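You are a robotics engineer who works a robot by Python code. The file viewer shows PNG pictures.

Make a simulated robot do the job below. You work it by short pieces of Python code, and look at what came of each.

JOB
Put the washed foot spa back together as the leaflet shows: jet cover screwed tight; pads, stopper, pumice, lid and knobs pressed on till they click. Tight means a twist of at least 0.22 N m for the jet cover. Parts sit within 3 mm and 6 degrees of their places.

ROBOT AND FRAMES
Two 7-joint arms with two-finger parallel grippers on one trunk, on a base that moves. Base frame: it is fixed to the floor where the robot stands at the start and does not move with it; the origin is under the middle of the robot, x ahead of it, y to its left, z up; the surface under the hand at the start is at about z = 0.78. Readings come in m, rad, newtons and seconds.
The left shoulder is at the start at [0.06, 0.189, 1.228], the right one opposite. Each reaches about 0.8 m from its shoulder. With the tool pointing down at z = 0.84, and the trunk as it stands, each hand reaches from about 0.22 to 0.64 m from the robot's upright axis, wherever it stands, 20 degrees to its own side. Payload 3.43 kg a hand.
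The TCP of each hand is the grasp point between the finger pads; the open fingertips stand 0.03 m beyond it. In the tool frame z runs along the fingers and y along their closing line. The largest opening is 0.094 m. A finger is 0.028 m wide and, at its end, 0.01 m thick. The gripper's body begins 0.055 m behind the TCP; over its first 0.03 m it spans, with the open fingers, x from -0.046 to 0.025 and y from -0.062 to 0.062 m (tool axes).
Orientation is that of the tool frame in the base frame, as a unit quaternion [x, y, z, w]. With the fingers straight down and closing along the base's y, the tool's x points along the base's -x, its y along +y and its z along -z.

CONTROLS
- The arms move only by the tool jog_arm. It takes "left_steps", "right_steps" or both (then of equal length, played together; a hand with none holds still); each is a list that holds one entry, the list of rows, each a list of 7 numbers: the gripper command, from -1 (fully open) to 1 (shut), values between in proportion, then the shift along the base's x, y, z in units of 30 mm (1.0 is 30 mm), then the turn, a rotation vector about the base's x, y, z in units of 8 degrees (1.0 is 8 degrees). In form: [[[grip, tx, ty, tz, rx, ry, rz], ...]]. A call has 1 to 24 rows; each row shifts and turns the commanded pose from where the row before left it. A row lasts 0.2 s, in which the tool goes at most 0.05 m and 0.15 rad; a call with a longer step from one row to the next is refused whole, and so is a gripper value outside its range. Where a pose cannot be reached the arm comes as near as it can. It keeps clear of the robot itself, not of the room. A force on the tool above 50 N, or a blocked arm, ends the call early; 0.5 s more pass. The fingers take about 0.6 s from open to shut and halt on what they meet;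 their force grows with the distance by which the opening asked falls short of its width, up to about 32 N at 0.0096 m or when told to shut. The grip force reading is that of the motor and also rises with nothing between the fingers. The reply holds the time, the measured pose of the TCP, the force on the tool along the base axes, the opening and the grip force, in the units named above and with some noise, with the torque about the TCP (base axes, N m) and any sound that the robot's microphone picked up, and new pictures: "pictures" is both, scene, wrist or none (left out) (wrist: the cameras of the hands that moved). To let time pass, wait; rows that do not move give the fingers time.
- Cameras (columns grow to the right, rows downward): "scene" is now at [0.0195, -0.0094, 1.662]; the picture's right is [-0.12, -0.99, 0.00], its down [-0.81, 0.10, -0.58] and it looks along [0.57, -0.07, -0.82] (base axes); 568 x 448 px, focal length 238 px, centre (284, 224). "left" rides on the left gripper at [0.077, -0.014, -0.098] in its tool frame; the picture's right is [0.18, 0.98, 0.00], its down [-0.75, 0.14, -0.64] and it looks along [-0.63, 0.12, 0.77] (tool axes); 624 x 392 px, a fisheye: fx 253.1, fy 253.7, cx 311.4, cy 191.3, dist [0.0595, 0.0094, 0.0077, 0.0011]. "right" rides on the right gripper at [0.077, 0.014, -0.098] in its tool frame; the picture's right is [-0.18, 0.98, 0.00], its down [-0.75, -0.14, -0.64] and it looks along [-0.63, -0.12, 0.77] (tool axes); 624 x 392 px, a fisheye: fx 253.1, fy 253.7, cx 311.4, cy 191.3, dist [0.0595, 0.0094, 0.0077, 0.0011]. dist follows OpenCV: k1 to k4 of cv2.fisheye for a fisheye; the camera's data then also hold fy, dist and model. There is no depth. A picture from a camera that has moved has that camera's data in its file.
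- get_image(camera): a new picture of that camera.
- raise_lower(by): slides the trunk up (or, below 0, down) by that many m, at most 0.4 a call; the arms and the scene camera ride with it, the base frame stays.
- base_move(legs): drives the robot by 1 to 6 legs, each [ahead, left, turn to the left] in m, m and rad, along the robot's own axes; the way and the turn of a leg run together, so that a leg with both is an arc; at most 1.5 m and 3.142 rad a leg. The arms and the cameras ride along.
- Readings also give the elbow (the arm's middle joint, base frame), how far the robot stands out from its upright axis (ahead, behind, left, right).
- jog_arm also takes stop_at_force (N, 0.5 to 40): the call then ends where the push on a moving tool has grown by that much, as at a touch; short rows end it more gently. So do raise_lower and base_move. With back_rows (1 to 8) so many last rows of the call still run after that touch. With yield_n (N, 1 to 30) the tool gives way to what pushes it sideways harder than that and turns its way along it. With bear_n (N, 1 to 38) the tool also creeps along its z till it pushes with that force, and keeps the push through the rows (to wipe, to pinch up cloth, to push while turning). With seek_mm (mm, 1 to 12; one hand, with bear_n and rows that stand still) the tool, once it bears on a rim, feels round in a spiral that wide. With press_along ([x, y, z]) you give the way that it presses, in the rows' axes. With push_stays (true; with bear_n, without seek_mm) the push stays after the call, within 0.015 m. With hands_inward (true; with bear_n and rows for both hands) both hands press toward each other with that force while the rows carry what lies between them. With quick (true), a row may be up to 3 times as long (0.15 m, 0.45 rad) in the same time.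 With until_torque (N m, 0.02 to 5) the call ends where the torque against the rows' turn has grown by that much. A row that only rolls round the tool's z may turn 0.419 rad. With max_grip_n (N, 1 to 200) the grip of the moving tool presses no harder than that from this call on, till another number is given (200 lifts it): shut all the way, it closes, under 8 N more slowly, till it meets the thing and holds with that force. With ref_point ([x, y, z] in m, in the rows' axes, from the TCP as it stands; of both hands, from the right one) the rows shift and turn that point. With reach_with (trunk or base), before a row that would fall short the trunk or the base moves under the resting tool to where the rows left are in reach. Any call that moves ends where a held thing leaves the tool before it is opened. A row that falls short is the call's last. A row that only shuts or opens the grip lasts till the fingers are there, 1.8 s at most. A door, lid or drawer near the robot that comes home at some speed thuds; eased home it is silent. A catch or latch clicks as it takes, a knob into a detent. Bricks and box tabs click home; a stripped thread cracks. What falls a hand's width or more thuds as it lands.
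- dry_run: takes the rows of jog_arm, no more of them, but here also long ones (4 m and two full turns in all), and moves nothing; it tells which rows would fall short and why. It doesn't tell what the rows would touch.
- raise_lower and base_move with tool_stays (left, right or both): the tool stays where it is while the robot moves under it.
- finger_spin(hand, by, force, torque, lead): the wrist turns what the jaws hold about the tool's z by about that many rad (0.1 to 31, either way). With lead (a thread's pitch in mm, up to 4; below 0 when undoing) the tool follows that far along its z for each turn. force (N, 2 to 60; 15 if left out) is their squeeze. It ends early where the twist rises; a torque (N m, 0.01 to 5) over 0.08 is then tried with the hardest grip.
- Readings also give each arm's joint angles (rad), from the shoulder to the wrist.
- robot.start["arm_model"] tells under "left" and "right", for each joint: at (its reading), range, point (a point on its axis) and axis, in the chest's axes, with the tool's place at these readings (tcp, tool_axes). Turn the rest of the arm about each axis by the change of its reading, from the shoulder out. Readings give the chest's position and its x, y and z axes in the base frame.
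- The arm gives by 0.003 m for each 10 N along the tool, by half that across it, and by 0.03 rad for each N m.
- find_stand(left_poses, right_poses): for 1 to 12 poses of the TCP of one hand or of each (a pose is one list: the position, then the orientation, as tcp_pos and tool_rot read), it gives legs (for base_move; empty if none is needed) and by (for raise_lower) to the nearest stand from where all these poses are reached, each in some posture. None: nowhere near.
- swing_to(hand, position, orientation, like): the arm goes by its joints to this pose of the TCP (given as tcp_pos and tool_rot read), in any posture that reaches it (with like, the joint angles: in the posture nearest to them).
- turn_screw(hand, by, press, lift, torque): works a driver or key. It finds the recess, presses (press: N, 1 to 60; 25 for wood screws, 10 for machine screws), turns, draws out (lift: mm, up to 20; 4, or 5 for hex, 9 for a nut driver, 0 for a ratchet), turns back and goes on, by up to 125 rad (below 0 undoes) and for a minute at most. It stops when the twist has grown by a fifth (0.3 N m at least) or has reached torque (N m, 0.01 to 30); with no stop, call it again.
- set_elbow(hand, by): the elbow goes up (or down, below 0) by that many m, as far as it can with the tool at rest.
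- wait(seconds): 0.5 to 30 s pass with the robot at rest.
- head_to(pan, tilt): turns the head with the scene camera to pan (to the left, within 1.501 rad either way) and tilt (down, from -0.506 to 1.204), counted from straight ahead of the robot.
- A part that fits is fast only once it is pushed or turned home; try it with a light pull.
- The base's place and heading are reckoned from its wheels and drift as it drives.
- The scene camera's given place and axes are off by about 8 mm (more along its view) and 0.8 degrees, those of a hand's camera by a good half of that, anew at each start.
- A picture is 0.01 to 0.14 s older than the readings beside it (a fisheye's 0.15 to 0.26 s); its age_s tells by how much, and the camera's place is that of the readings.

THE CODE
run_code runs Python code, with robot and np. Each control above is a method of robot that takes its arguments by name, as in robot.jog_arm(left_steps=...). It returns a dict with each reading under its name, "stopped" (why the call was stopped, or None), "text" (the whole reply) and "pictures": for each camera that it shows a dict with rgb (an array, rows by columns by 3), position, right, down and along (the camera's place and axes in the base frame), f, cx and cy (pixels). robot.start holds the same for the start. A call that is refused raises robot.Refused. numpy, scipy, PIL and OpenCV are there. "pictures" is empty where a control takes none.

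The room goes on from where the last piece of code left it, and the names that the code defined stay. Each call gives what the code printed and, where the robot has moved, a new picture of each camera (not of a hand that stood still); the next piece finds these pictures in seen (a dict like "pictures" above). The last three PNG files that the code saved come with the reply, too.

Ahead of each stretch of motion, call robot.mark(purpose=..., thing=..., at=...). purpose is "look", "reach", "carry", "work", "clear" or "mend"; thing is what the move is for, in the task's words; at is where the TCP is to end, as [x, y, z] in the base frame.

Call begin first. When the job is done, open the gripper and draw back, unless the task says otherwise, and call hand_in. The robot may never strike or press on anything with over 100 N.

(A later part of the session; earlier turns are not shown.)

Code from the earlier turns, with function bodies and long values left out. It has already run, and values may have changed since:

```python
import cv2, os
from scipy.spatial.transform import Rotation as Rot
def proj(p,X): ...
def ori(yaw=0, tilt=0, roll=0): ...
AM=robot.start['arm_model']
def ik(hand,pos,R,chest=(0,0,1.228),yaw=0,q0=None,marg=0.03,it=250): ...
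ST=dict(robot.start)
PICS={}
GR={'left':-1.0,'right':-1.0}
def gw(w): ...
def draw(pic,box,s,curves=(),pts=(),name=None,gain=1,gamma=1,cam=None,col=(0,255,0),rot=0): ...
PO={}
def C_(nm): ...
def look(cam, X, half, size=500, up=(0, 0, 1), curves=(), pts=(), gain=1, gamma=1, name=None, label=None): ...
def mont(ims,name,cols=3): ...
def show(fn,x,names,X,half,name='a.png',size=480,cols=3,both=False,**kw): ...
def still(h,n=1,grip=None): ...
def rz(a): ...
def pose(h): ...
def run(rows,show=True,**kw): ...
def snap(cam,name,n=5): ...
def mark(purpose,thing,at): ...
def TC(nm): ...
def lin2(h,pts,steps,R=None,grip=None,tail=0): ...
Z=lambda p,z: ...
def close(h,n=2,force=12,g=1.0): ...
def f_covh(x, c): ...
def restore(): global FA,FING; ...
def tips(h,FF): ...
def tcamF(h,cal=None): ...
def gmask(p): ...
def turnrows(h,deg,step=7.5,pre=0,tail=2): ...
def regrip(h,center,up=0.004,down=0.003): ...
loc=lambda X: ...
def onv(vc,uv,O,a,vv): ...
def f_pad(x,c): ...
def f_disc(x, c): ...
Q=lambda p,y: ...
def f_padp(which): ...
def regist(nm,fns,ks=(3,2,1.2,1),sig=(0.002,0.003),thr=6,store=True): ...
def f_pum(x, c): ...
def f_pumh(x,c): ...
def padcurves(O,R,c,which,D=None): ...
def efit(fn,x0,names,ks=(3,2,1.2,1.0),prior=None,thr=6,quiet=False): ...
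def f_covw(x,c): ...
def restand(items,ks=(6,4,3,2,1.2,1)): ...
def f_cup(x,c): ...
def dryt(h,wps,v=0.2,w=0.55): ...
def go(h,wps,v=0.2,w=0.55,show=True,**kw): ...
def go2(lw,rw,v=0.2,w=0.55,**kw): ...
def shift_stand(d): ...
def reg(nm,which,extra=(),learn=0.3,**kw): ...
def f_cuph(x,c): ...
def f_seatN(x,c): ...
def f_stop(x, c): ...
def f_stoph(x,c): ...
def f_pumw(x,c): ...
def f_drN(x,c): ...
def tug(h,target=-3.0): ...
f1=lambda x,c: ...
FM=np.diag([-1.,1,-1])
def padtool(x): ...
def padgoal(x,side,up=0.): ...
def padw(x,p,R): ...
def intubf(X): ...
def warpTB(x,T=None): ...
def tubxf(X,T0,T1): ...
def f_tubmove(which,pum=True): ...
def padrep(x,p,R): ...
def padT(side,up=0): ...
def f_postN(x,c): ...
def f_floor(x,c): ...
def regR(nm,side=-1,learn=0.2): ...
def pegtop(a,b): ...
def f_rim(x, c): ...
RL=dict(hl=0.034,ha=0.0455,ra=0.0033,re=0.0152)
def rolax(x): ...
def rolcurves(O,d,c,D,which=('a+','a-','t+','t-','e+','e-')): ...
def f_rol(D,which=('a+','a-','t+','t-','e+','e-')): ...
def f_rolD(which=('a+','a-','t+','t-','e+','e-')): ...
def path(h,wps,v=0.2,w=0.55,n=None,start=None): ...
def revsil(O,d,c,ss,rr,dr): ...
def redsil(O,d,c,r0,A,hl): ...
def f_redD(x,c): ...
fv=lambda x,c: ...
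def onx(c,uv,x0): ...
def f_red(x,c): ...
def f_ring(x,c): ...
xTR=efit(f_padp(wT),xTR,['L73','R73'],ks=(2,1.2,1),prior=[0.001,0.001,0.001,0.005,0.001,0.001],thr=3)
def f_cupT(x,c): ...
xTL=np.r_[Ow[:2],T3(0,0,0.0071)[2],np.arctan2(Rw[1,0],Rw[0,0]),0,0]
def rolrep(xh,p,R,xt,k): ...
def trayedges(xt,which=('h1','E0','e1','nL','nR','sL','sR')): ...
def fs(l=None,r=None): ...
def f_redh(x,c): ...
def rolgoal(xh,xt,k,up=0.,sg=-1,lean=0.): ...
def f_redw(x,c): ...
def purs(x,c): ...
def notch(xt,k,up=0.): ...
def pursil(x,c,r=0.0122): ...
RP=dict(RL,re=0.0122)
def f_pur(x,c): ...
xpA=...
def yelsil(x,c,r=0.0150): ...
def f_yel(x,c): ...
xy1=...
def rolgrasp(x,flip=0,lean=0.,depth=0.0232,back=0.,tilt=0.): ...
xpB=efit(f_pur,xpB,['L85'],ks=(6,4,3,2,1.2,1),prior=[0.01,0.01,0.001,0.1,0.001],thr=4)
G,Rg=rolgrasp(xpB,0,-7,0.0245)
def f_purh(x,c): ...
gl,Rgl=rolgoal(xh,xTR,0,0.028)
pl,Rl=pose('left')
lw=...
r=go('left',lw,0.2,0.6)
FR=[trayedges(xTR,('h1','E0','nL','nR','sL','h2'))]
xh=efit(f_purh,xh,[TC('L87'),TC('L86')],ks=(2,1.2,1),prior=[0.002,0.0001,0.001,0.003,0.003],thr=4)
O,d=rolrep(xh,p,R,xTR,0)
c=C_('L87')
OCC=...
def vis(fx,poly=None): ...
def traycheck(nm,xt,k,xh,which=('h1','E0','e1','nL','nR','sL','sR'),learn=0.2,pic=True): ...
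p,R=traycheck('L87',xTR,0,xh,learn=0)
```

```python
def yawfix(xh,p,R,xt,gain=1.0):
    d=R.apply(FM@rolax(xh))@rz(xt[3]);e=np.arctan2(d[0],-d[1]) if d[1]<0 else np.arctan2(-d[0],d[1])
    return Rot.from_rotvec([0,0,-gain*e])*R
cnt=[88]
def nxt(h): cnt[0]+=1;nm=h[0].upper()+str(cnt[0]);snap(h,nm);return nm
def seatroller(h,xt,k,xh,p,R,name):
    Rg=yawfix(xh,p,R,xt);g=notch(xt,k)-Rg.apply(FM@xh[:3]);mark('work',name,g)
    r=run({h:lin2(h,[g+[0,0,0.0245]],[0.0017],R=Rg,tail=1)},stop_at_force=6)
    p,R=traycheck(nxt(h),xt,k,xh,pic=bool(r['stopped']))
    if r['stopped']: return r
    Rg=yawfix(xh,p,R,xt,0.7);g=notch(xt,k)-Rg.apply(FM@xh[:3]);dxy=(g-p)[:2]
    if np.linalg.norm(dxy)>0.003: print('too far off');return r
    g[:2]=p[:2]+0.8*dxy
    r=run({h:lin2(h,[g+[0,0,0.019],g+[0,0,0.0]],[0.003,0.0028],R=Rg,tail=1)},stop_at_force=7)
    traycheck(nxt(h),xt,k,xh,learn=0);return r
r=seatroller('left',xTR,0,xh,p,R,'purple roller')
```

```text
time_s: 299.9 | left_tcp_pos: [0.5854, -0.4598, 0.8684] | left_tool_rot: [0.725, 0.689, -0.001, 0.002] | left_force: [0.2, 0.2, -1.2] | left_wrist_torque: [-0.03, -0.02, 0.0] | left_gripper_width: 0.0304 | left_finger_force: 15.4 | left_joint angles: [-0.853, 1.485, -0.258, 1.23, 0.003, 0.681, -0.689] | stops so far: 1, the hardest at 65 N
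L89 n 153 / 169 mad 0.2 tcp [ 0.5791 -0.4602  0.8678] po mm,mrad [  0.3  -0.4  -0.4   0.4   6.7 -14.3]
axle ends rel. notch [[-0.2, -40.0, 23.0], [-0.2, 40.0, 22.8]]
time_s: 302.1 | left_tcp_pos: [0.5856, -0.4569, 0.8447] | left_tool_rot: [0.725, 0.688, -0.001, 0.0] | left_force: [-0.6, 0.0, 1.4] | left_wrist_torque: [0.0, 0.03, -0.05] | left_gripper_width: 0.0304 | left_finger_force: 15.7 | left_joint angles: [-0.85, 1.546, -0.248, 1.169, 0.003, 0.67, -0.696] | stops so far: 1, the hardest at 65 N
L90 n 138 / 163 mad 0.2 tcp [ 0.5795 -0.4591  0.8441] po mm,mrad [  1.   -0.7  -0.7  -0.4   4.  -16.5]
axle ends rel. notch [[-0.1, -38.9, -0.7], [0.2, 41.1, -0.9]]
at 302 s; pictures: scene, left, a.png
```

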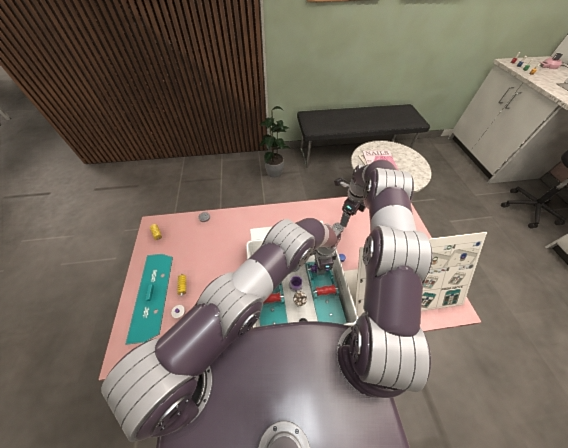

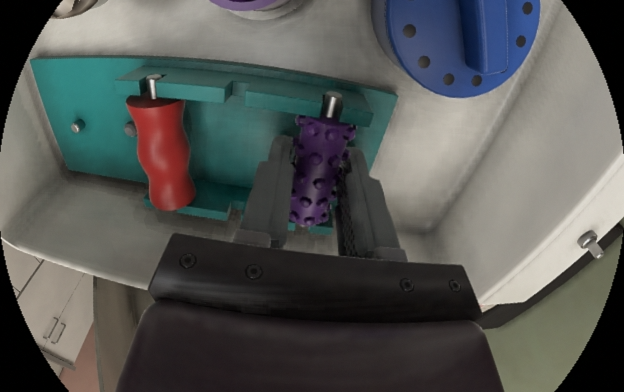

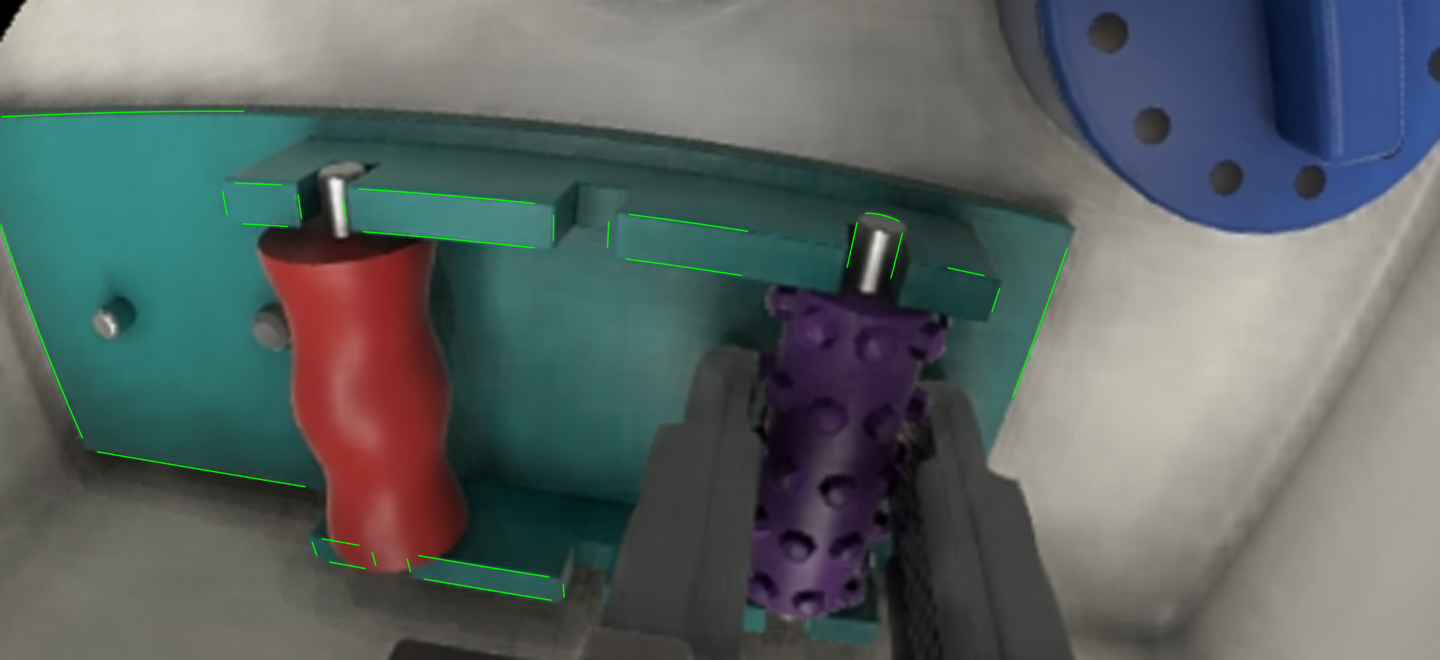

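```python
def release(h,name,w,lift=0.0004):
    mark('clear',name,Z(pose(h)[0],0.94));return run({h:[[GR[h],0,0,lift/0.03,0,0,0]]+still(h,2,gw(w))})
r=release('left','purple roller',0.04)
pl,Rl=pose('left');Ph,Rh=rolgrasp(xy1,0,0,0.0232,0.04)
lw=[(Z(pl,0.91),ori(-93),None),(np.array([0.585,-0.41,0.942]),ori(-85),None),(np.array([0.625,-0.06,0.935]),ori(-20),gw(0.046)),(Z(Ph,0.90),Rh,None),(Ph,Rh,None)]
mark('reach','yellow roller',rolgrasp(xy1)[0])
r=go('left',lw,0.22,0.6)
nm=nxt('left')
xy1=efit(f_yel,xy1,[nm],ks=(6,4,3,2,1.2,1),prior=[0.01,0.01,0.001,0.1,0.001],thr=4)
p,R=pose('left');print('roller in tool',R.inv().apply(xy1[:3]-p))
show(f_yel,xy1,[nm],xy1[:3],0.06,name='b.png',size=600)
```

```text
time_s: 303.0 | left_tcp_pos: [0.5862, -0.4577, 0.8458] | left_tool_rot: [0.726, 0.688, 0.0, 0.004] | left_force: [-0.6, 0.4, -0.1] | left_mean force: [-0.13, -0.5, 0.52] | left_wrist_torque: [0.0, -0.02, -0.02] | left_gripper_width: 0.0406 | left_finger_force: 0.0 | left_joint angles: [-0.853, 1.543, -0.246, 1.173, -0.007, 0.663, -0.684] | stops so far: 1, the hardest at 65 N
time_s: 307.9 | left_tcp_pos: [0.6423, 0.0692, 0.854] | left_tool_rot: [-0.001, 1.0, -0.001, -0.001] | left_force: [0.0, 0.0, 0.3] | left_wrist_torque: [-0.01, 0.03, 0.01] | left_gripper_width: 0.0456 | left_finger_force: 0.0 | left_joint angles: [0.372, 1.127, 0.058, 1.796, 0.012, 0.159, -0.3] | stops so far: 1, the hardest at 65 N
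fit [ 0.6375  0.0675  0.7913  0.0186 -0.0002] n 65 of 84 mad px 0.21
roller in tool [0.0023 0.0003 0.0635]
at 308 s; pictures: scene, left, b.png
```

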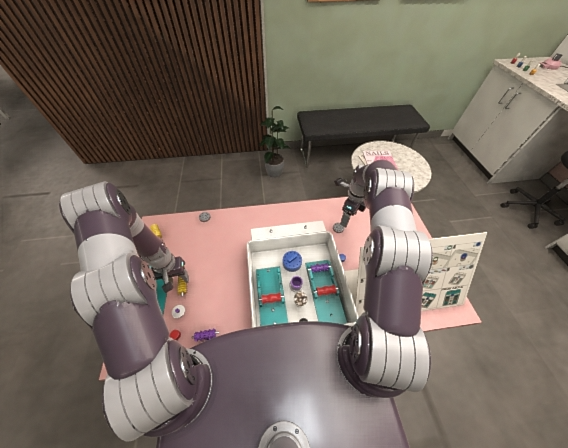

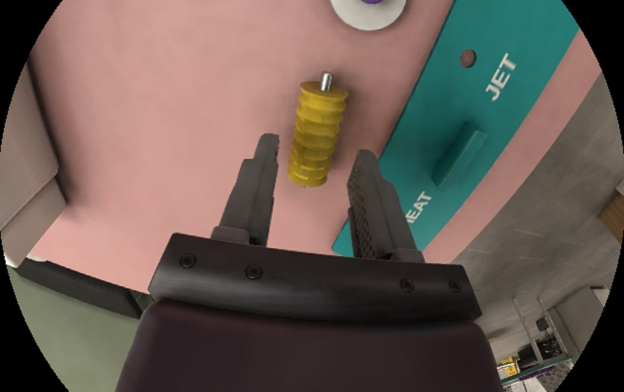

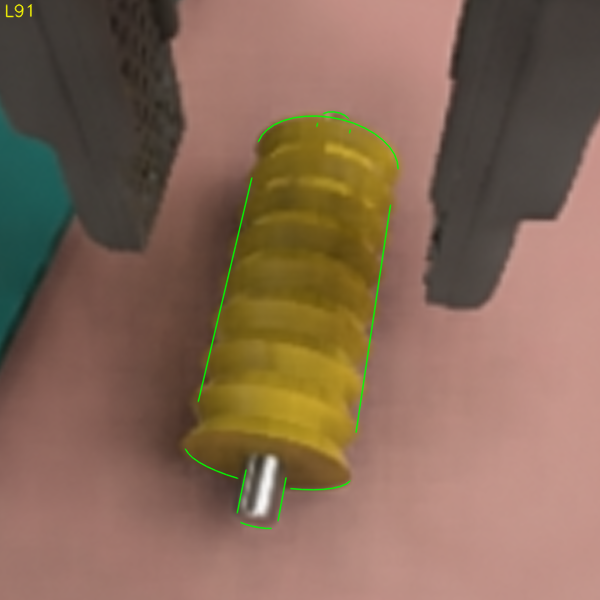

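```python
def graspdown(x,flip=0,lean=0,depth=0.0232,tilt=0):
    G,Rg=rolgrasp(x,flip,lean,depth,tilt=tilt)
    r=run({'left':lin2('left',[rolgrasp(x,flip,lean,depth,0.022,tilt=tilt)[0],G],[0.01,0.008],R=Rg,tail=2)})
    return close('left',2,15)
xy1[3]=0.008
r=graspdown(xy1)
nm=nxt('left')
def f_yelh(x,c): return rolcurves(x[:3],rolax(x),c,RL,('a-','t-','e+','e-'))
xh=efit(f_yelh,[-0.001,0.0007,-0.0232,0.0,0],[TC(nm)],ks=(4,3,2,1.2,1),prior=[0.003,0.0001,0.0008,0.003,0.003],thr=4)
show(f_yelh,xh,[TC(nm)],xh[:3],0.05,name='b.png',size=500)
gl,Rgl=rolgoal(xh,xTR,1,0.034);pl,Rl=pose('left')
lw=[(pl+[0,-0.003,0.06],Rl,None),(np.array([0.61,-0.08,0.94]),ori(-25),None),(np.array([0.545,-0.40,0.95]),ori(-85),None),(Z(gl,0.925),Rgl,None),(gl,Rgl,None)]
mark('carry','yellow roller',gl)
r=go('left',lw,0.22,0.6)
nm2=nxt('left')
xh=efit(f_yelh,xh,[TC(nm),TC(nm2)],ks=(2,1.2,1),prior=[0.002,0.0001,0.0008,0.003,0.003],thr=4)
p,R=traycheck(nm2,xTR,1,xh,which=('E0','e1','nL','sL','sR'))
```

```text
time_s: 309.4 | left_tcp_pos: [0.6404, 0.07, 0.8158] | left_tool_rot: [-0.005, 1.0, -0.001, 0.0] | left_force: [0.1, -0.6, 0.1] | left_mean force: [-0.09, -0.26, -0.18] | left_wrist_torque: [0.03, 0.02, 0.01] | left_gripper_width: 0.0456 | left_finger_force: 0.1 | left_joint angles: [0.374, 1.237, 0.075, 1.705, 0.012, 0.124, -0.293] | stops so far: 1, the hardest at 65 N
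time_s: 311.0 | left_tcp_pos: [0.6406, 0.0699, 0.8156] | left_tool_rot: [-0.007, 1.0, -0.001, -0.001] | left_force: [0.3, 0.7, 1.1] | left_mean force: [0.02, -0.22, 0.17] | left_wrist_torque: [0.01, -0.01, -0.01] | left_gripper_width: 0.0299 | left_finger_force: 15.4 | left_joint angles: [0.374, 1.237, 0.075, 1.705, 0.017, 0.122, -0.297] | stops so far: 1, the hardest at 65 N
fit [-0.0018  0.0007 -0.0235  0.0014 -0.0002] n 40 of 52 mad px 0.2
time_s: 315.8 | left_tcp_pos: [0.5362, -0.4575, 0.879] | left_tool_rot: [0.73, 0.683, 0.0, 0.002] | left_force: [0.8, 0.3, -0.8] | left_wrist_torque: [-0.01, 0.01, 0.02] | left_gripper_width: 0.0299 | left_finger_force: 15.5 | left_joint angles: [-0.932, 1.262, -0.014, 1.321, -0.003, 0.565, -0.62] | stops so far: 1, the hardest at 65 N
fit [-0.0019  0.0007 -0.0235  0.003  -0.0006] n 80 of 104 mad px 0.21
L93 n 128 / 142 mad 0.24 tcp [ 0.5292 -0.4581  0.8782] po mm,mrad [-1.1  0.3 -0.5  2.2 -1.6 -9.9]
axle ends rel. notch [[-5.4, -40.8, 33.0], [-4.7, 39.2, 33.0]]
at 316 s; pictures: scene, left, b.png, a.png
```

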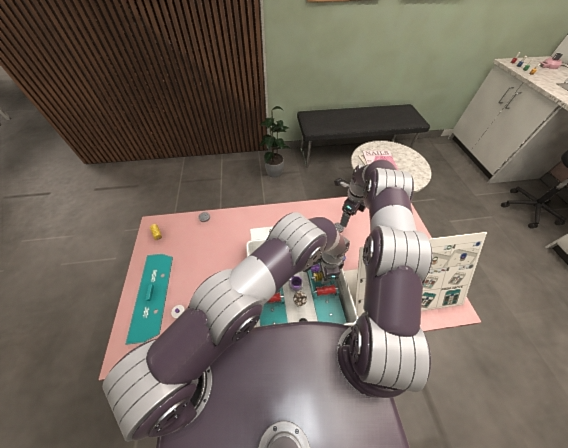

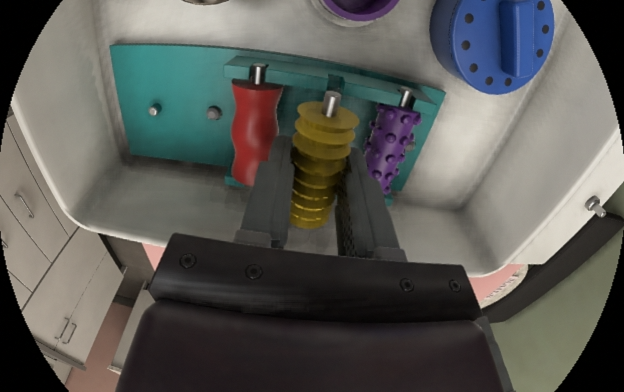

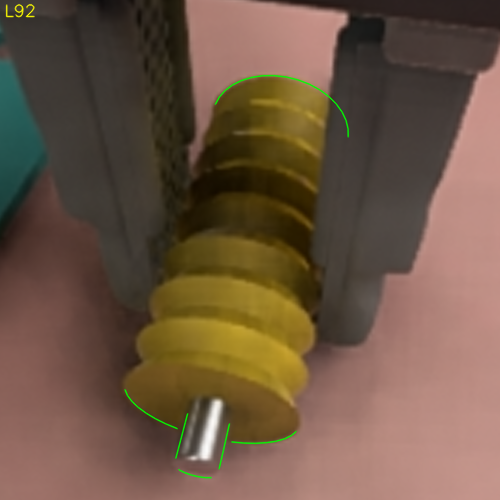

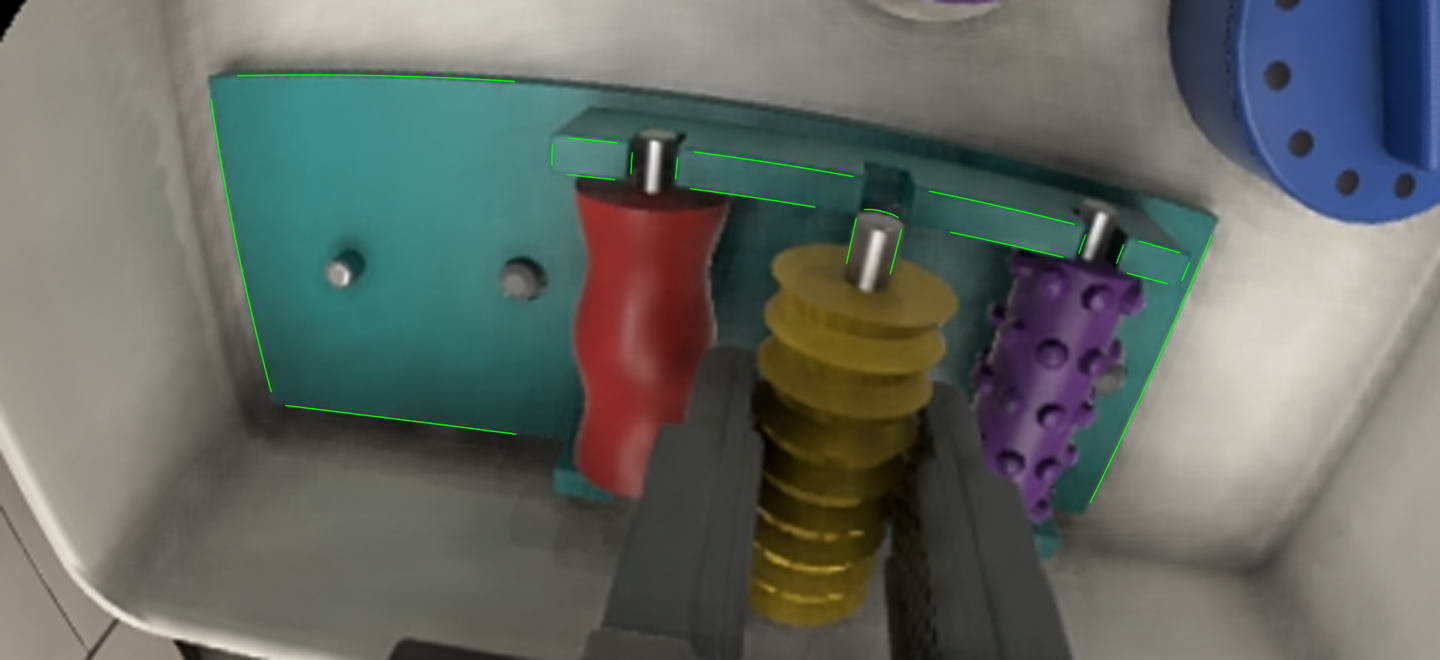

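```python
_tc=traycheck
def traycheck(nm,xt,k,xh,which=None,**kw):
    return _tc(nm,xt,k,xh,which=which or WH,**kw)
WH=('E0','e1','nL','sL','sR')
r=seatroller('left',xTR,1,xh,p,R,'yellow roller')
```

```text
time_s: 317.4 | left_tcp_pos: [0.5424, -0.4571, 0.8706] | left_tool_rot: [0.727, 0.686, 0.001, 0.0] | left_force: [1.4, 0.4, -0.7] | left_wrist_torque: [0.02, 0.01, 0.02] | left_gripper_width: 0.0299 | left_finger_force: 16.0 | left_joint angles: [-0.92, 1.297, -0.019, 1.283, -0.003, 0.578, -0.625] | stops so far: 1, the hardest at 65 N
L94 n 128 / 140 mad 0.22 tcp [ 0.5364 -0.4572  0.8699] po mm,mrad [ -0.7   0.8  -0.2   1.6  -2.3 -10.7]
axle ends rel. notch [[2.1, -39.3, 24.6], [2.1, 40.7, 24.8]]
time_s: 319.5 | left_tcp_pos: [0.5418, -0.4602, 0.8567] | left_tool_rot: [0.727, 0.686, 0.001, 0.0] | left_force: [-0.5, -0.2, -0.6] | left_wrist_torque: [-0.03, 0.04, -0.02] | left_gripper_width: 0.0299 | left_finger_force: 15.4 | left_joint angles: [-0.923, 1.333, -0.017, 1.246, -0.002, 0.574, -0.621] | stops so far: 1, the hardest at 65 N | stopped in row 8 (left hand): the force on the tool changed by as much as was asked; the commanded pose now lies on the row's line, as far along as the tool got
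STOPPED stopped in row 8 (left hand): the force on the tool changed by as much as was asked; the commanded pose now lies on the row's line, as far along as the tool got
L95 n 116 / 140 mad 0.15 tcp [ 0.5349 -0.459   0.8566] po mm,mrad [-0.8  1.6 -0.4  0.9  0.4 -9.4]
axle ends rel. notch [[0.7, -41.2, 11.3], [0.6, 38.8, 11.5]]
at 319 s; pictures: scene, left, a.png
```

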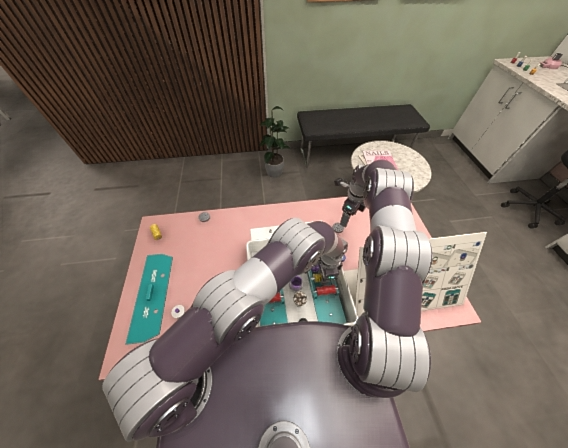

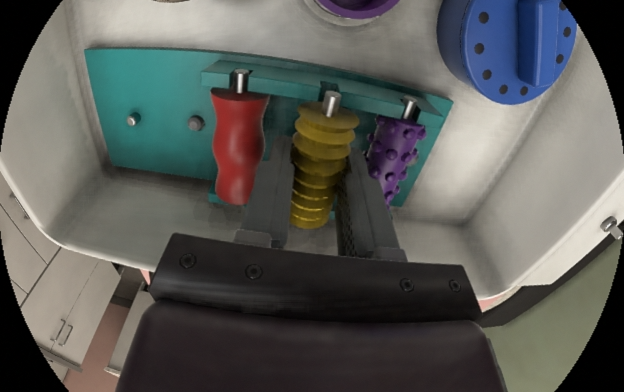

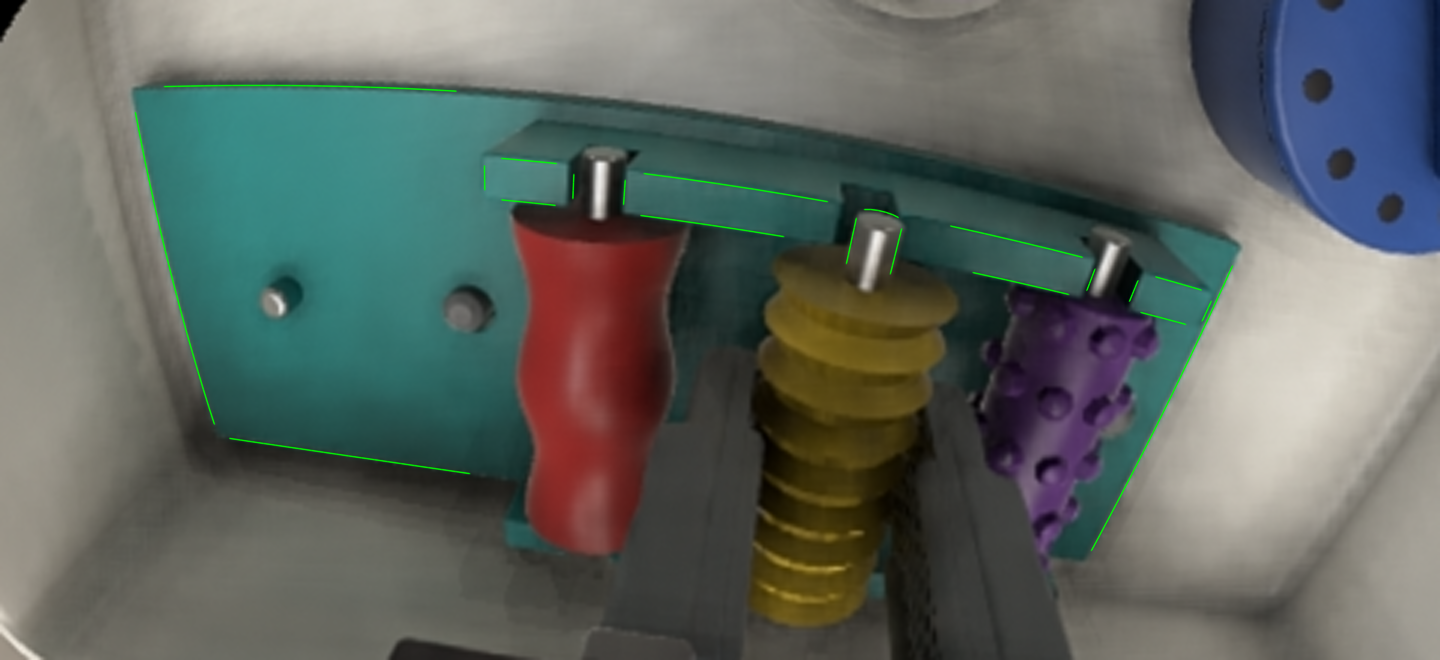

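```python
def notch(xt,k,up=0.): return xt[:3]+rz(xt[3])@[[-0.0270,-0.0721,-0.1170][k],0,0.0200+up]
def seat2(h,xt,k,xh):
    p,R=pose(h);g=notch(xt,k)-R.apply(FM@xh[:3])
    r=run({h:lin2(h,[Z(g,p[2]-0.0005),g],[0.002,0.0022],tail=1)},stop_at_force=8)
    traycheck(nxt(h),xt,k,xh,learn=0);return r
r=seat2('left',xTR,1,xh)
```

```text
time_s: 321.2 | left_tcp_pos: [0.5402, -0.4568, 0.8472] | left_tool_rot: [0.727, 0.687, 0.001, 0.001] | left_force: [0.0, -0.4, 3.6] | left_wrist_torque: [0.0, -0.05, 0.0] | left_gripper_width: 0.0299 | left_finger_force: 15.7 | left_joint angles: [-0.927, 1.356, -0.009, 1.234, -0.005, 0.557, -0.616] | stops so far: 1, the hardest at 65 N
L96 n 118 / 137 mad 0.17 tcp [ 0.5332 -0.457   0.8459] po mm,mrad [-0.9  0.1 -0.7  4.  -0.5 -8.3]
axle ends rel. notch [[-0.7, -39.3, 0.9], [-0.9, 40.7, 1.2]]
at 321 s; pictures: scene, left, a.png
```

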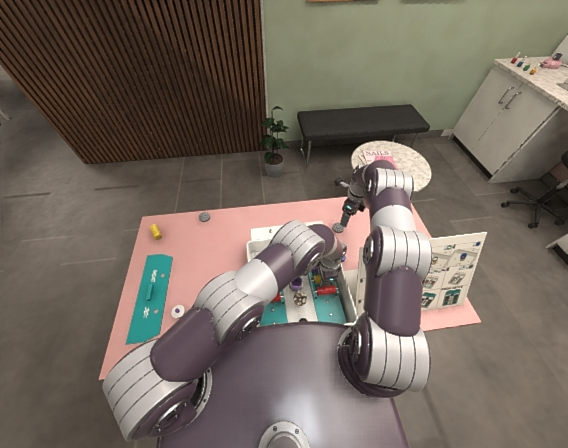

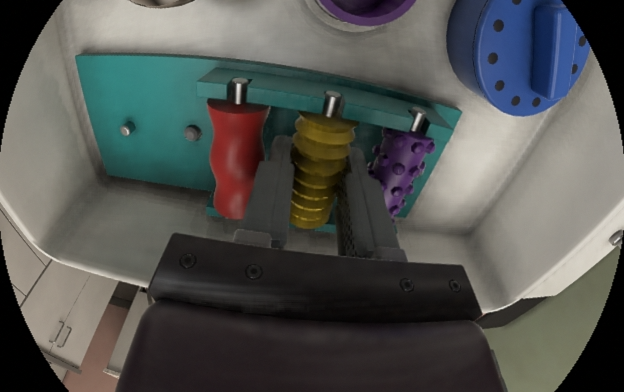

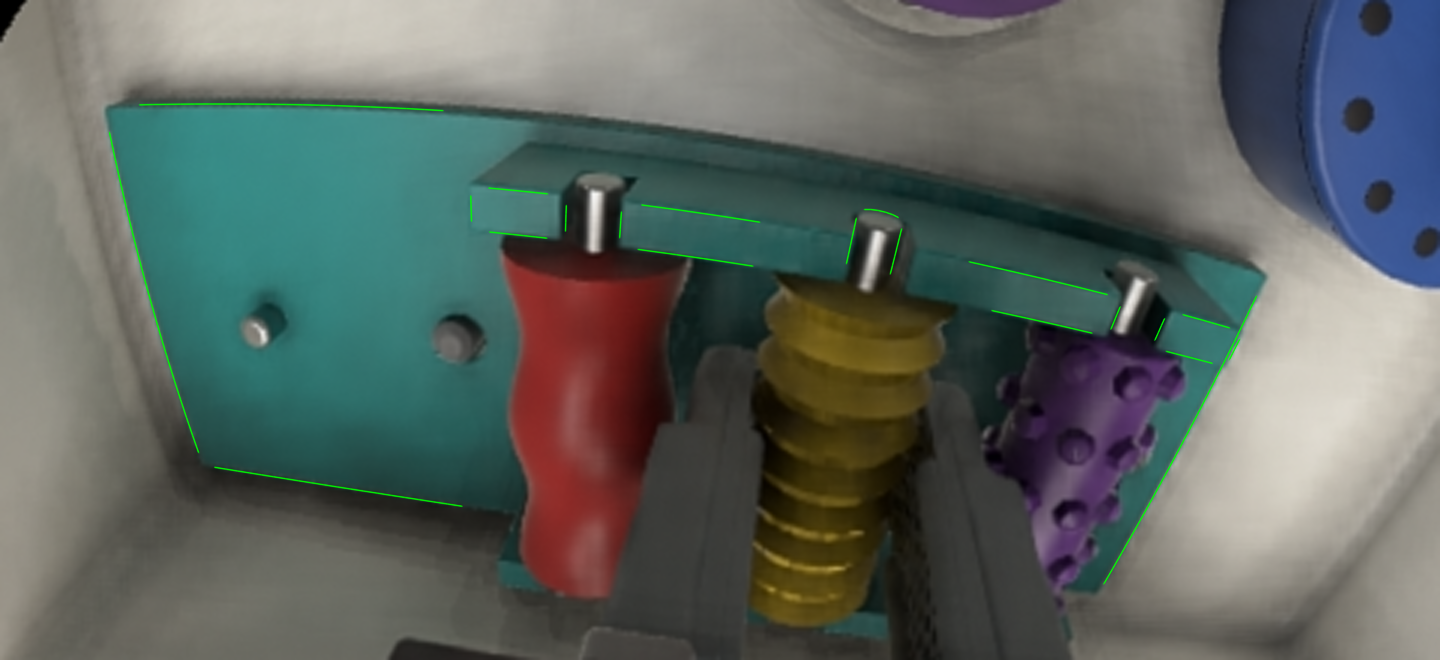

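```python
r=release('left','yellow roller',0.0352,0.0008)
pl,Rl=pose('left');Ph,Rh=rolgrasp(xpA,-180,0,0.0232,0.04);Ph[2]=0.856
lw=[(Z(pl,0.875),Rl,None,0.06),(Z(pl,0.912),ori(-93),None),(np.array([0.53,-0.41,0.942]),ori(-93),None),(np.array([0.465,-0.10,0.935]),ori(-93),gw(0.046)),(Z(Ph,0.90),Rh,None),(Ph,Rh,None)]
mark('reach','purple roller',rolgrasp(xpA,-180)[0])
print(np.round(path('left',lw,0.22,0.6),2)[:8])
r=go('left',lw,0.22,0.6)
nm=nxt('left')
xpA=efit(f_pur,np.r_[xpA[:2],0.7915,xpA[3],0],[nm],ks=(6,4,3,2,1.2,1),prior=[0.01,0.01,0.001,0.1,0.001],thr=4)
p,R=pose('left');print('roller in tool',R.inv().apply(xpA[:3]-p))
show(f_pur,xpA,[nm],xpA[:3],0.06,name='b.png',size=600)
```

```text
time_s: 322.3 | left_tcp_pos: [0.5401, -0.4574, 0.8443] | left_tool_rot: [0.727, 0.686, 0.001, -0.001] | left_force: [0.1, -0.2, -0.1] | left_mean force: [-0.2, -0.23, 0.05] | left_wrist_torque: [0.02, -0.03, 0.01] | left_gripper_width: 0.0355 | left_finger_force: 0.1 | left_joint angles: [-0.925, 1.36, -0.01, 1.229, -0.003, 0.562, -0.618] | stops so far: 1, the hardest at 65 N
[[ 0.25 -0.    0.    0.1  -0.    0.   -0.  ]
 [ 0.25  0.    0.    0.3   0.    0.    0.  ]
 [ 0.25  0.    0.    0.49 -0.    0.    0.01]
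 [ 0.25 -0.01  0.16  0.87 -0.01  0.    0.04]
 [ 0.25 -0.07  0.75  0.95 -0.01  0.    0.03]
 [ 0.25 -0.19  1.29  0.42 -0.    0.    0.  ]
 [ 0.25 -0.28  1.41  0.04  0.    0.    0.  ]
 [ 0.02 -0.3   1.43 -0.03  0.    0.    0.  ]]
time_s: 326.7 | left_tcp_pos: [0.4444, -0.016, 0.854] | left_tool_rot: [0.722, 0.692, -0.003, 0.003] | left_force: [0.1, 0.2, -0.9] | left_wrist_torque: [0.01, 0.05, 0.01] | left_gripper_width: 0.046 | left_finger_force: 0.0 | left_joint angles: [0.241, 0.864, 0.625, 2.206, -0.016, -0.555, -1.759] | stops so far: 1, the hardest at 65 N
fit [ 0.4394 -0.0135  0.7914  1.529   0.    ] n 78 of 94 mad px 0.27
roller in tool [ 0.0021 -0.002   0.0629]
at 327 s; pictures: scene, left, b.png
```

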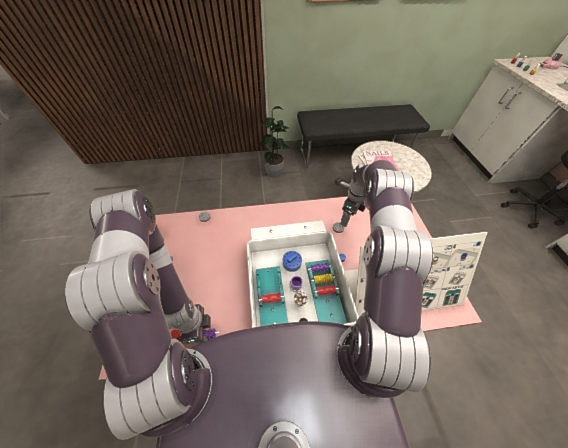

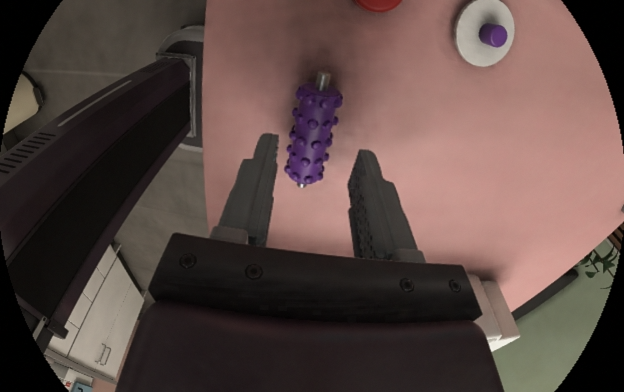

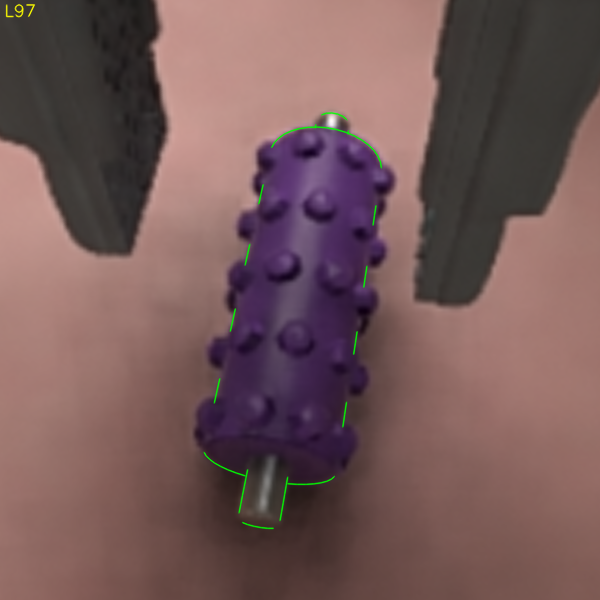

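```python
r=graspdown(xpA,-180)
nm=nxt('left')
xh=efit(f_purh,[-0.001,0.0007,-0.0232,0.0,0],[TC(nm)],ks=(4,3,2,1.2,1),prior=[0.003,0.0001,0.0008,0.003,0.003],thr=4)
gl,Rgl=rolgoal(xh,xTL,0,0.031);pl,Rl=pose('left')
lw=[(pl+[0.005,0,0.06],Rl,None),(np.array([0.49,-0.08,0.942]),ori(-93),None),(np.array([0.58,-0.24,0.945]),Rgl,None),(Z(gl,0.915),Rgl,None),(gl,Rgl,None)]
mark('carry','purple roller',gl)
r=go('left',lw,0.2,0.6)
nm2=nxt('left')
xh=efit(f_purh,xh,[TC(nm),TC(nm2)],ks=(2,1.2,1),prior=[0.002,0.0001,0.0008,0.003,0.003],thr=4)
WH=('E0','e1','nL','nR','sR')
p,R=traycheck(nm2,xTL,0,xh)
```

```text
time_s: 328.4 | left_tcp_pos: [0.4417, -0.0139, 0.8144] | left_tool_rot: [0.718, 0.696, 0.001, 0.001] | left_force: [1.0, 0.9, 0.4] | left_mean force: [-0.05, -0.28, -0.16] | left_wrist_torque: [-0.03, 0.04, 0.02] | left_gripper_width: 0.046 | left_finger_force: 0.1 | left_joint angles: [0.243, 0.997, 0.658, 2.079, 0.0, -0.595, -1.765] | stops so far: 1, the hardest at 65 N
time_s: 330.0 | left_tcp_pos: [0.4421, -0.0139, 0.8149] | left_tool_rot: [0.718, 0.696, 0.0, -0.003] | left_force: [0.1, 0.3, 0.3] | left_mean force: [-0.03, -0.05, 0.3] | left_wrist_torque: [0.0, 0.0, -0.01] | left_gripper_width: 0.0299 | left_finger_force: 15.6 | left_joint angles: [0.239, 0.995, 0.653, 2.079, 0.005, -0.583, -1.766] | stops so far: 1, the hardest at 65 N
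fit [-0.0003  0.0007 -0.0236 -0.0013 -0.0005] n 45 of 61 mad px 0.27
time_s: 333.6 | left_tcp_pos: [0.5964, -0.2576, 0.8756] | left_tool_rot: [0.731, 0.683, 0.003, 0.001] | left_force: [-0.3, -0.1, -0.2] | left_wrist_torque: [0.02, 0.0, -0.04] | left_gripper_width: 0.0299 | left_finger_force: 15.7 | left_joint angles: [-0.518, 0.979, 0.232, 1.712, -0.026, 0.213, -1.016] | stops so far: 1, the hardest at 65 N
fit [-0.0003  0.0007 -0.0236 -0.0023 -0.0009] n 90 of 122 mad px 0.29
L99 n 137 / 148 mad 0.18 tcp [ 0.5925 -0.2601  0.8746] po mm,mrad [ 1.2 -1.6 -0.4  1.9  2.4 -5.3]
axle ends rel. notch [[-0.3, -39.7, 29.4], [0.4, 40.3, 29.9]]
at 334 s; pictures: scene, left, a.png
```

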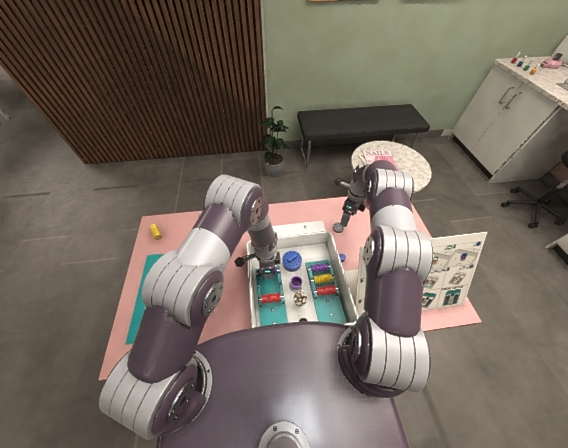

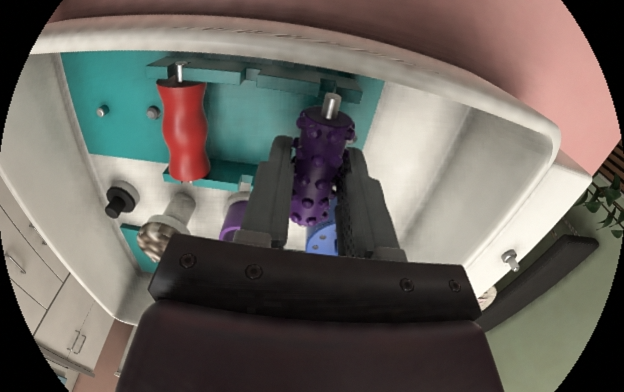

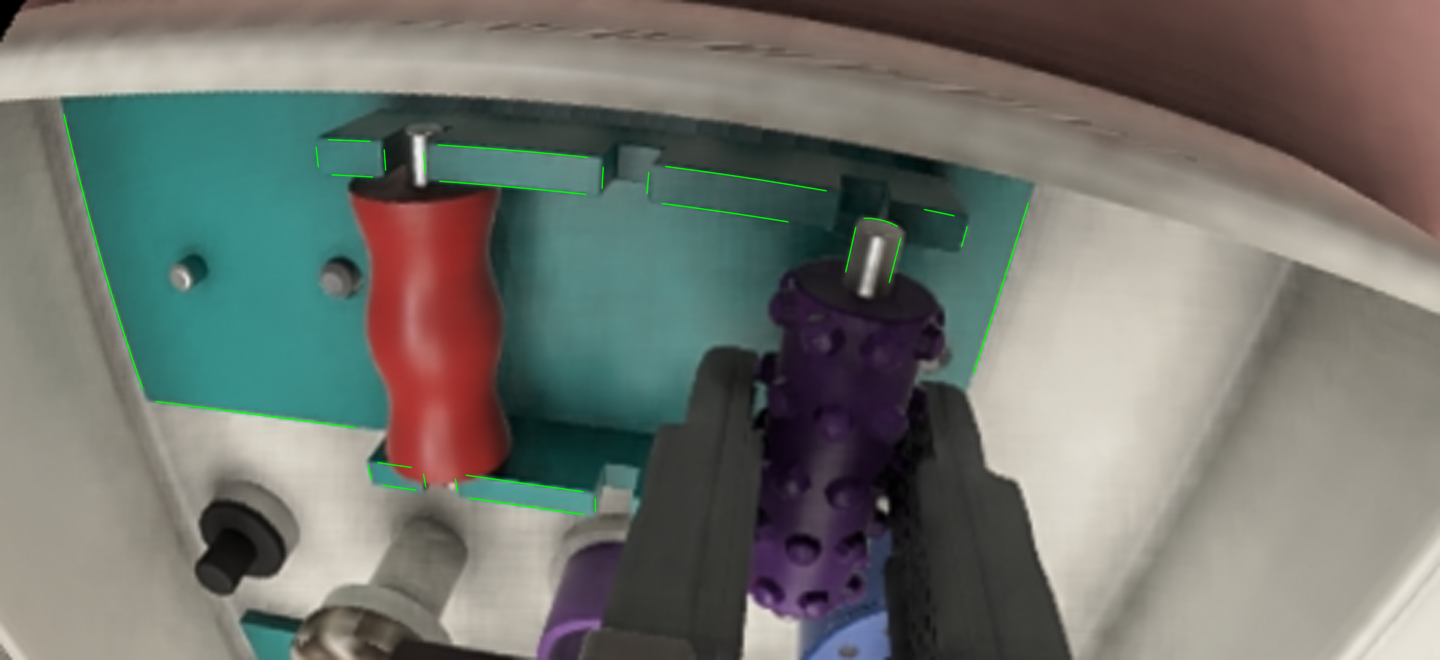

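```python
def seatroller(h,xt,k,xh,p,R,name):
    Rg=yawfix(xh,p,R,xt);g=notch(xt,k)-Rg.apply(FM@xh[:3]);mark('work',name,g)
    g0=g.copy();g0[:2]=p[:2]+0.8*(g-p)[:2]
    r=run({h:lin2(h,[g0+[0,0,0.0255],g0+[0,0,0.0145]],[0.002,0.003],R=Rg,tail=1)},stop_at_force=6)
    p,R=traycheck(nxt(h),xt,k,xh,pic=bool(r['stopped']))
    if r['stopped']: return r
    Rg=yawfix(xh,p,R,xt,0.7);g=notch(xt,k)-Rg.apply(FM@xh[:3]);dxy=(g-p)[:2]
    if np.linalg.norm(dxy)>0.003: print('too far off');return r
    g[:2]=p[:2]+0.8*dxy
    r=run({h:lin2(h,[Z(g,p[2]-0.0015),g+[0,0,0.0003]],[0.0015,0.0025],R=Rg,tail=1)},stop_at_force=8)
    traycheck(nxt(h),xt,k,xh,learn=0);return r
r=seatroller('left',xTL,0,xh,p,R,'purple roller')
```

```text
time_s: 335.5 | left_tcp_pos: [0.5968, -0.2589, 0.8596] | left_tool_rot: [0.729, 0.685, 0.004, -0.001] | left_force: [1.2, 1.0, -0.5] | left_wrist_torque: [0.01, 0.01, -0.02] | left_gripper_width: 0.0299 | left_finger_force: 15.3 | left_joint angles: [-0.518, 1.025, 0.239, 1.676, -0.03, 0.199, -1.004] | stops so far: 1, the hardest at 65 N
L100 n 124 / 145 mad 0.12 tcp [ 0.5915 -0.26    0.8596] po mm,mrad [-0.5 -0.5 -0.1  2.2  1.6 -1.8]
axle ends rel. notch [[-0.9, -39.6, 14.3], [-1.0, 40.4, 14.9]]
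time_s: 337.5 | left_tcp_pos: [0.5966, -0.2586, 0.8464] | left_tool_rot: [0.729, 0.685, 0.004, 0.001] | left_force: [0.1, 1.0, 2.6] | left_wrist_torque: [-0.05, -0.01, 0.01] | left_gripper_width: 0.0299 | left_finger_force: 15.6 | left_joint angles: [-0.52, 1.065, 0.244, 1.644, -0.03, 0.185, -1.004] | stops so far: 1, the hardest at 65 N
L101 n 121 / 143 mad 0.17 tcp [ 0.5922 -0.26    0.8452] po mm,mrad [ 1.  -0.2 -1.   1.5  7.1 -5.4]
axle ends rel. notch [[-0.4, -39.7, 0.0], [-0.2, 40.3, 0.5]]
at 338 s; pictures: scene, left, a.png
```

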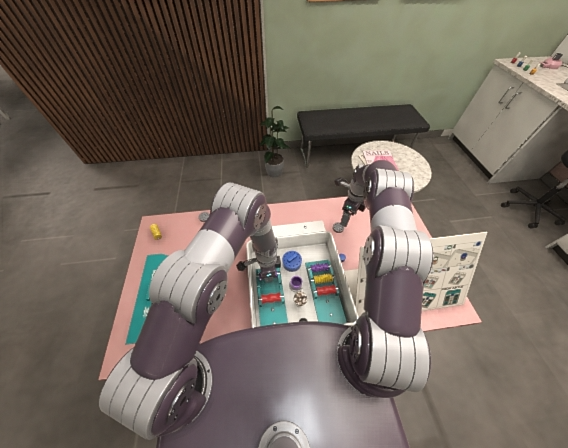

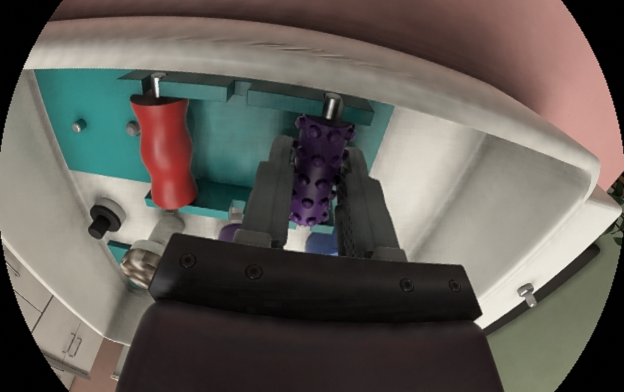

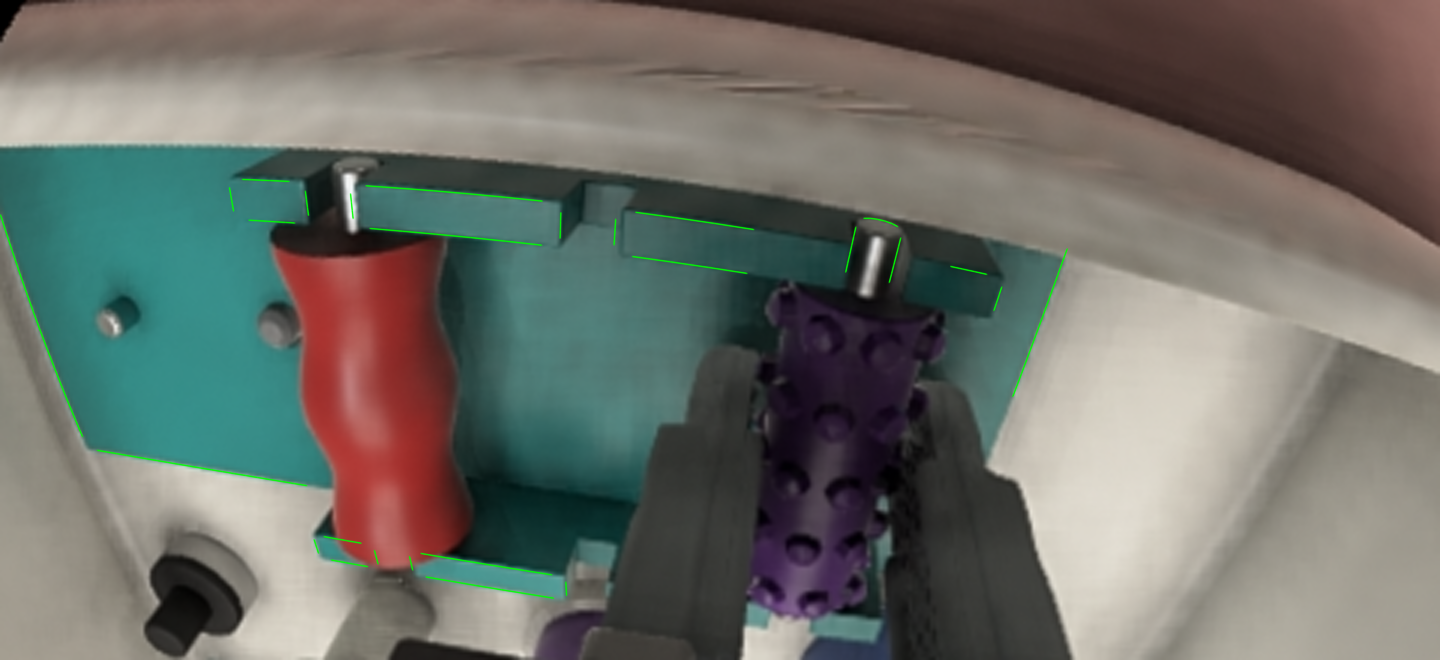

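```python
ims=[];used={}
for nm_,X in(('yel2',[0.912,0.19,0.7915]),('disc1',[0.9565,-0.021,0.785]),('disc2',[0.767,-0.612,0.785])):
    cand=[]
    for nm in PICS:
        if PICS[nm]['cam']=='scene': continue
        c=C_(nm);uv=proj(c,np.array(X));D=np.linalg.norm(c['position']-X)
        if np.isfinite(uv).all() and 40<uv[0]<590 and 10<uv[1]<380 and (c['along']@(X-c['position']))>0:
            m=gmask(PICS[nm])
            cand.append((round(D,3),nm,bool(m[int(uv[1]),int(uv[0])])))
    cand.sort();print(nm_,cand[:12]);sel=[c_[1] for c_ in cand if c_[2]][:5];used[nm_]=sel
    row=[look(C_(nm),X,0.06,330) for nm in sel];row+=[np.zeros((330,330,3),np.uint8)]*(5-len(row));ims+=row
mont(ims,'a.png',5)
def reach(h,p,R,bx,by,hd=-4.64,z=1.228,q0=None):
    q,e=ik(h,p,R,(bx,by,z),hd,q0=q0 if q0 is not None else ST[h+'_joint angles']);return round(e*1000,1),round(q[3],2)
for b in[(0.29,-0.19),(0.31,-0.19),(0.31,-0.15),(0.33,-0.19),(0.33,-0.15)]:
    print(b,[reach('left',p_,R_,*b) for p_,R_ in[([0.912,0.19,0.815],ori(17)),([0.912,0.19,0.86],ori(17)),([0.9565,-0.021,0.81],ori(0)),([0.9565,-0.021,0.85],ori(0)),([0.549,-0.257,0.845],ori(-94)),([0.549,-0.257,0.94],ori(-94))]])
print(AM['left']['range'])
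```

```text
yel2 [(np.float64(0.22), 'L17', False), (np.float64(0.252), 'L16', False), (np.float64(0.388), 'L72', True), (np.float64(0.39), 'L71', True), (np.float64(0.399), 'L92', True), (np.float64(0.408), 'L57', True), (np.float64(0.409), 'L51', True), (np.float64(0.409), 'L70', True), (np.float64(0.412), 'L91', True), (np.float64(0.558), 'L86', False), (np.float64(0.565), 'L85', True), (np.float64(0.683), 'L20', False)]
disc1 [(np.float64(0.158), 'L29', False), (np.float64(0.159), 'L30', False), (np.float64(0.198), 'L28', False), (np.float64(0.222), 'L17', False), (np.float64(0.252), 'L45', False), (np.float64(0.253), 'L44', False), (np.float64(0.256), 'L16', False), (np.float64(0.268), 'L31', False), (np.float64(0.275), 'L43', False), (np.float64(0.344), 'L71', True), (np.float64(0.344), 'L72', True), (np.float64(0.368), 'L51', True)]
disc2 [(np.float64(0.243), 'R84', False), (np.float64(0.244), 'R80', False), (np.float64(0.282), 'R73', False), (np.float64(0.31), 'R50', False), (np.float64(0.312), 'R32', False), (np.float64(0.317), 'R30', True), (np.float64(0.318), 'R29', True), (np.float64(0.343), 'R28', True), (np.float64(0.344), 'L90', True), (np.float64(0.354), 'L87', False), (np.float64(0.355), 'L89', False), (np.float64(0.371), 'L20', False)]
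(0.29, -0.19) [(np.float64(19.8), np.float64(0.47)), (np.float64(13.9), np.float64(0.61)), (np.float64(27.7), np.float64(0.45)), (np.float64(21.3), np.float64(0.59)), (np.float64(0.1), np.float64(1.86)), (np.float64(0.2), np.float64(2.06))]
(0.31, -0.19) [(np.float64(8.2), np.float64(0.53)), (np.float64(3.2), np.float64(0.74)), (np.float64(14.9), np.float64(0.5)), (np.float64(9.4), np.float64(0.63)), (np.float64(0.1), np.float64(1.89)), (np.float64(0.1), np.float64(2.1))]
(0.31, -0.15) [(np.float64(0.4), np.float64(0.62)), (np.float64(0.2), np.float64(0.8)), (np.float64(16.4), np.float64(0.49)), (np.float64(10.9), np.float64(0.63)), (np.float64(0.1), np.float64(1.8)), (np.float64(0.1), np.float64(1.99))]
(0.33, -0.19) [(np.float64(0.1), np.float64(0.68)), (np.float64(0.2), np.float64(0.86)), (np.float64(2.3), np.float64(0.59)), (np.float64(0.0), np.float64(0.74)), (np.float64(0.1), np.float64(1.91)), (np.float64(0.2), np.float64(2.14))]
(0.33, -0.15) [(np.float64(0.1), np.float64(0.83)), (np.float64(0.0), np.float64(0.97)), (np.float64(3.8), np.float64(0.58)), (np.float64(0.0), np.float64(0.71)), (np.float64(0.2), np.float64(1.79)), (np.float64(0.1), np.float64(2.02))]
[[-2.25147, 2.25147], [-0.31416, 2.70526], [-0.45379, 1.65806], [0.03491, 2.56563], [-2.86234, 2.86234], [-2.00713, 0.95993], [-3.00197, 3.00197]]
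at 338 s; pictures: a.png
```

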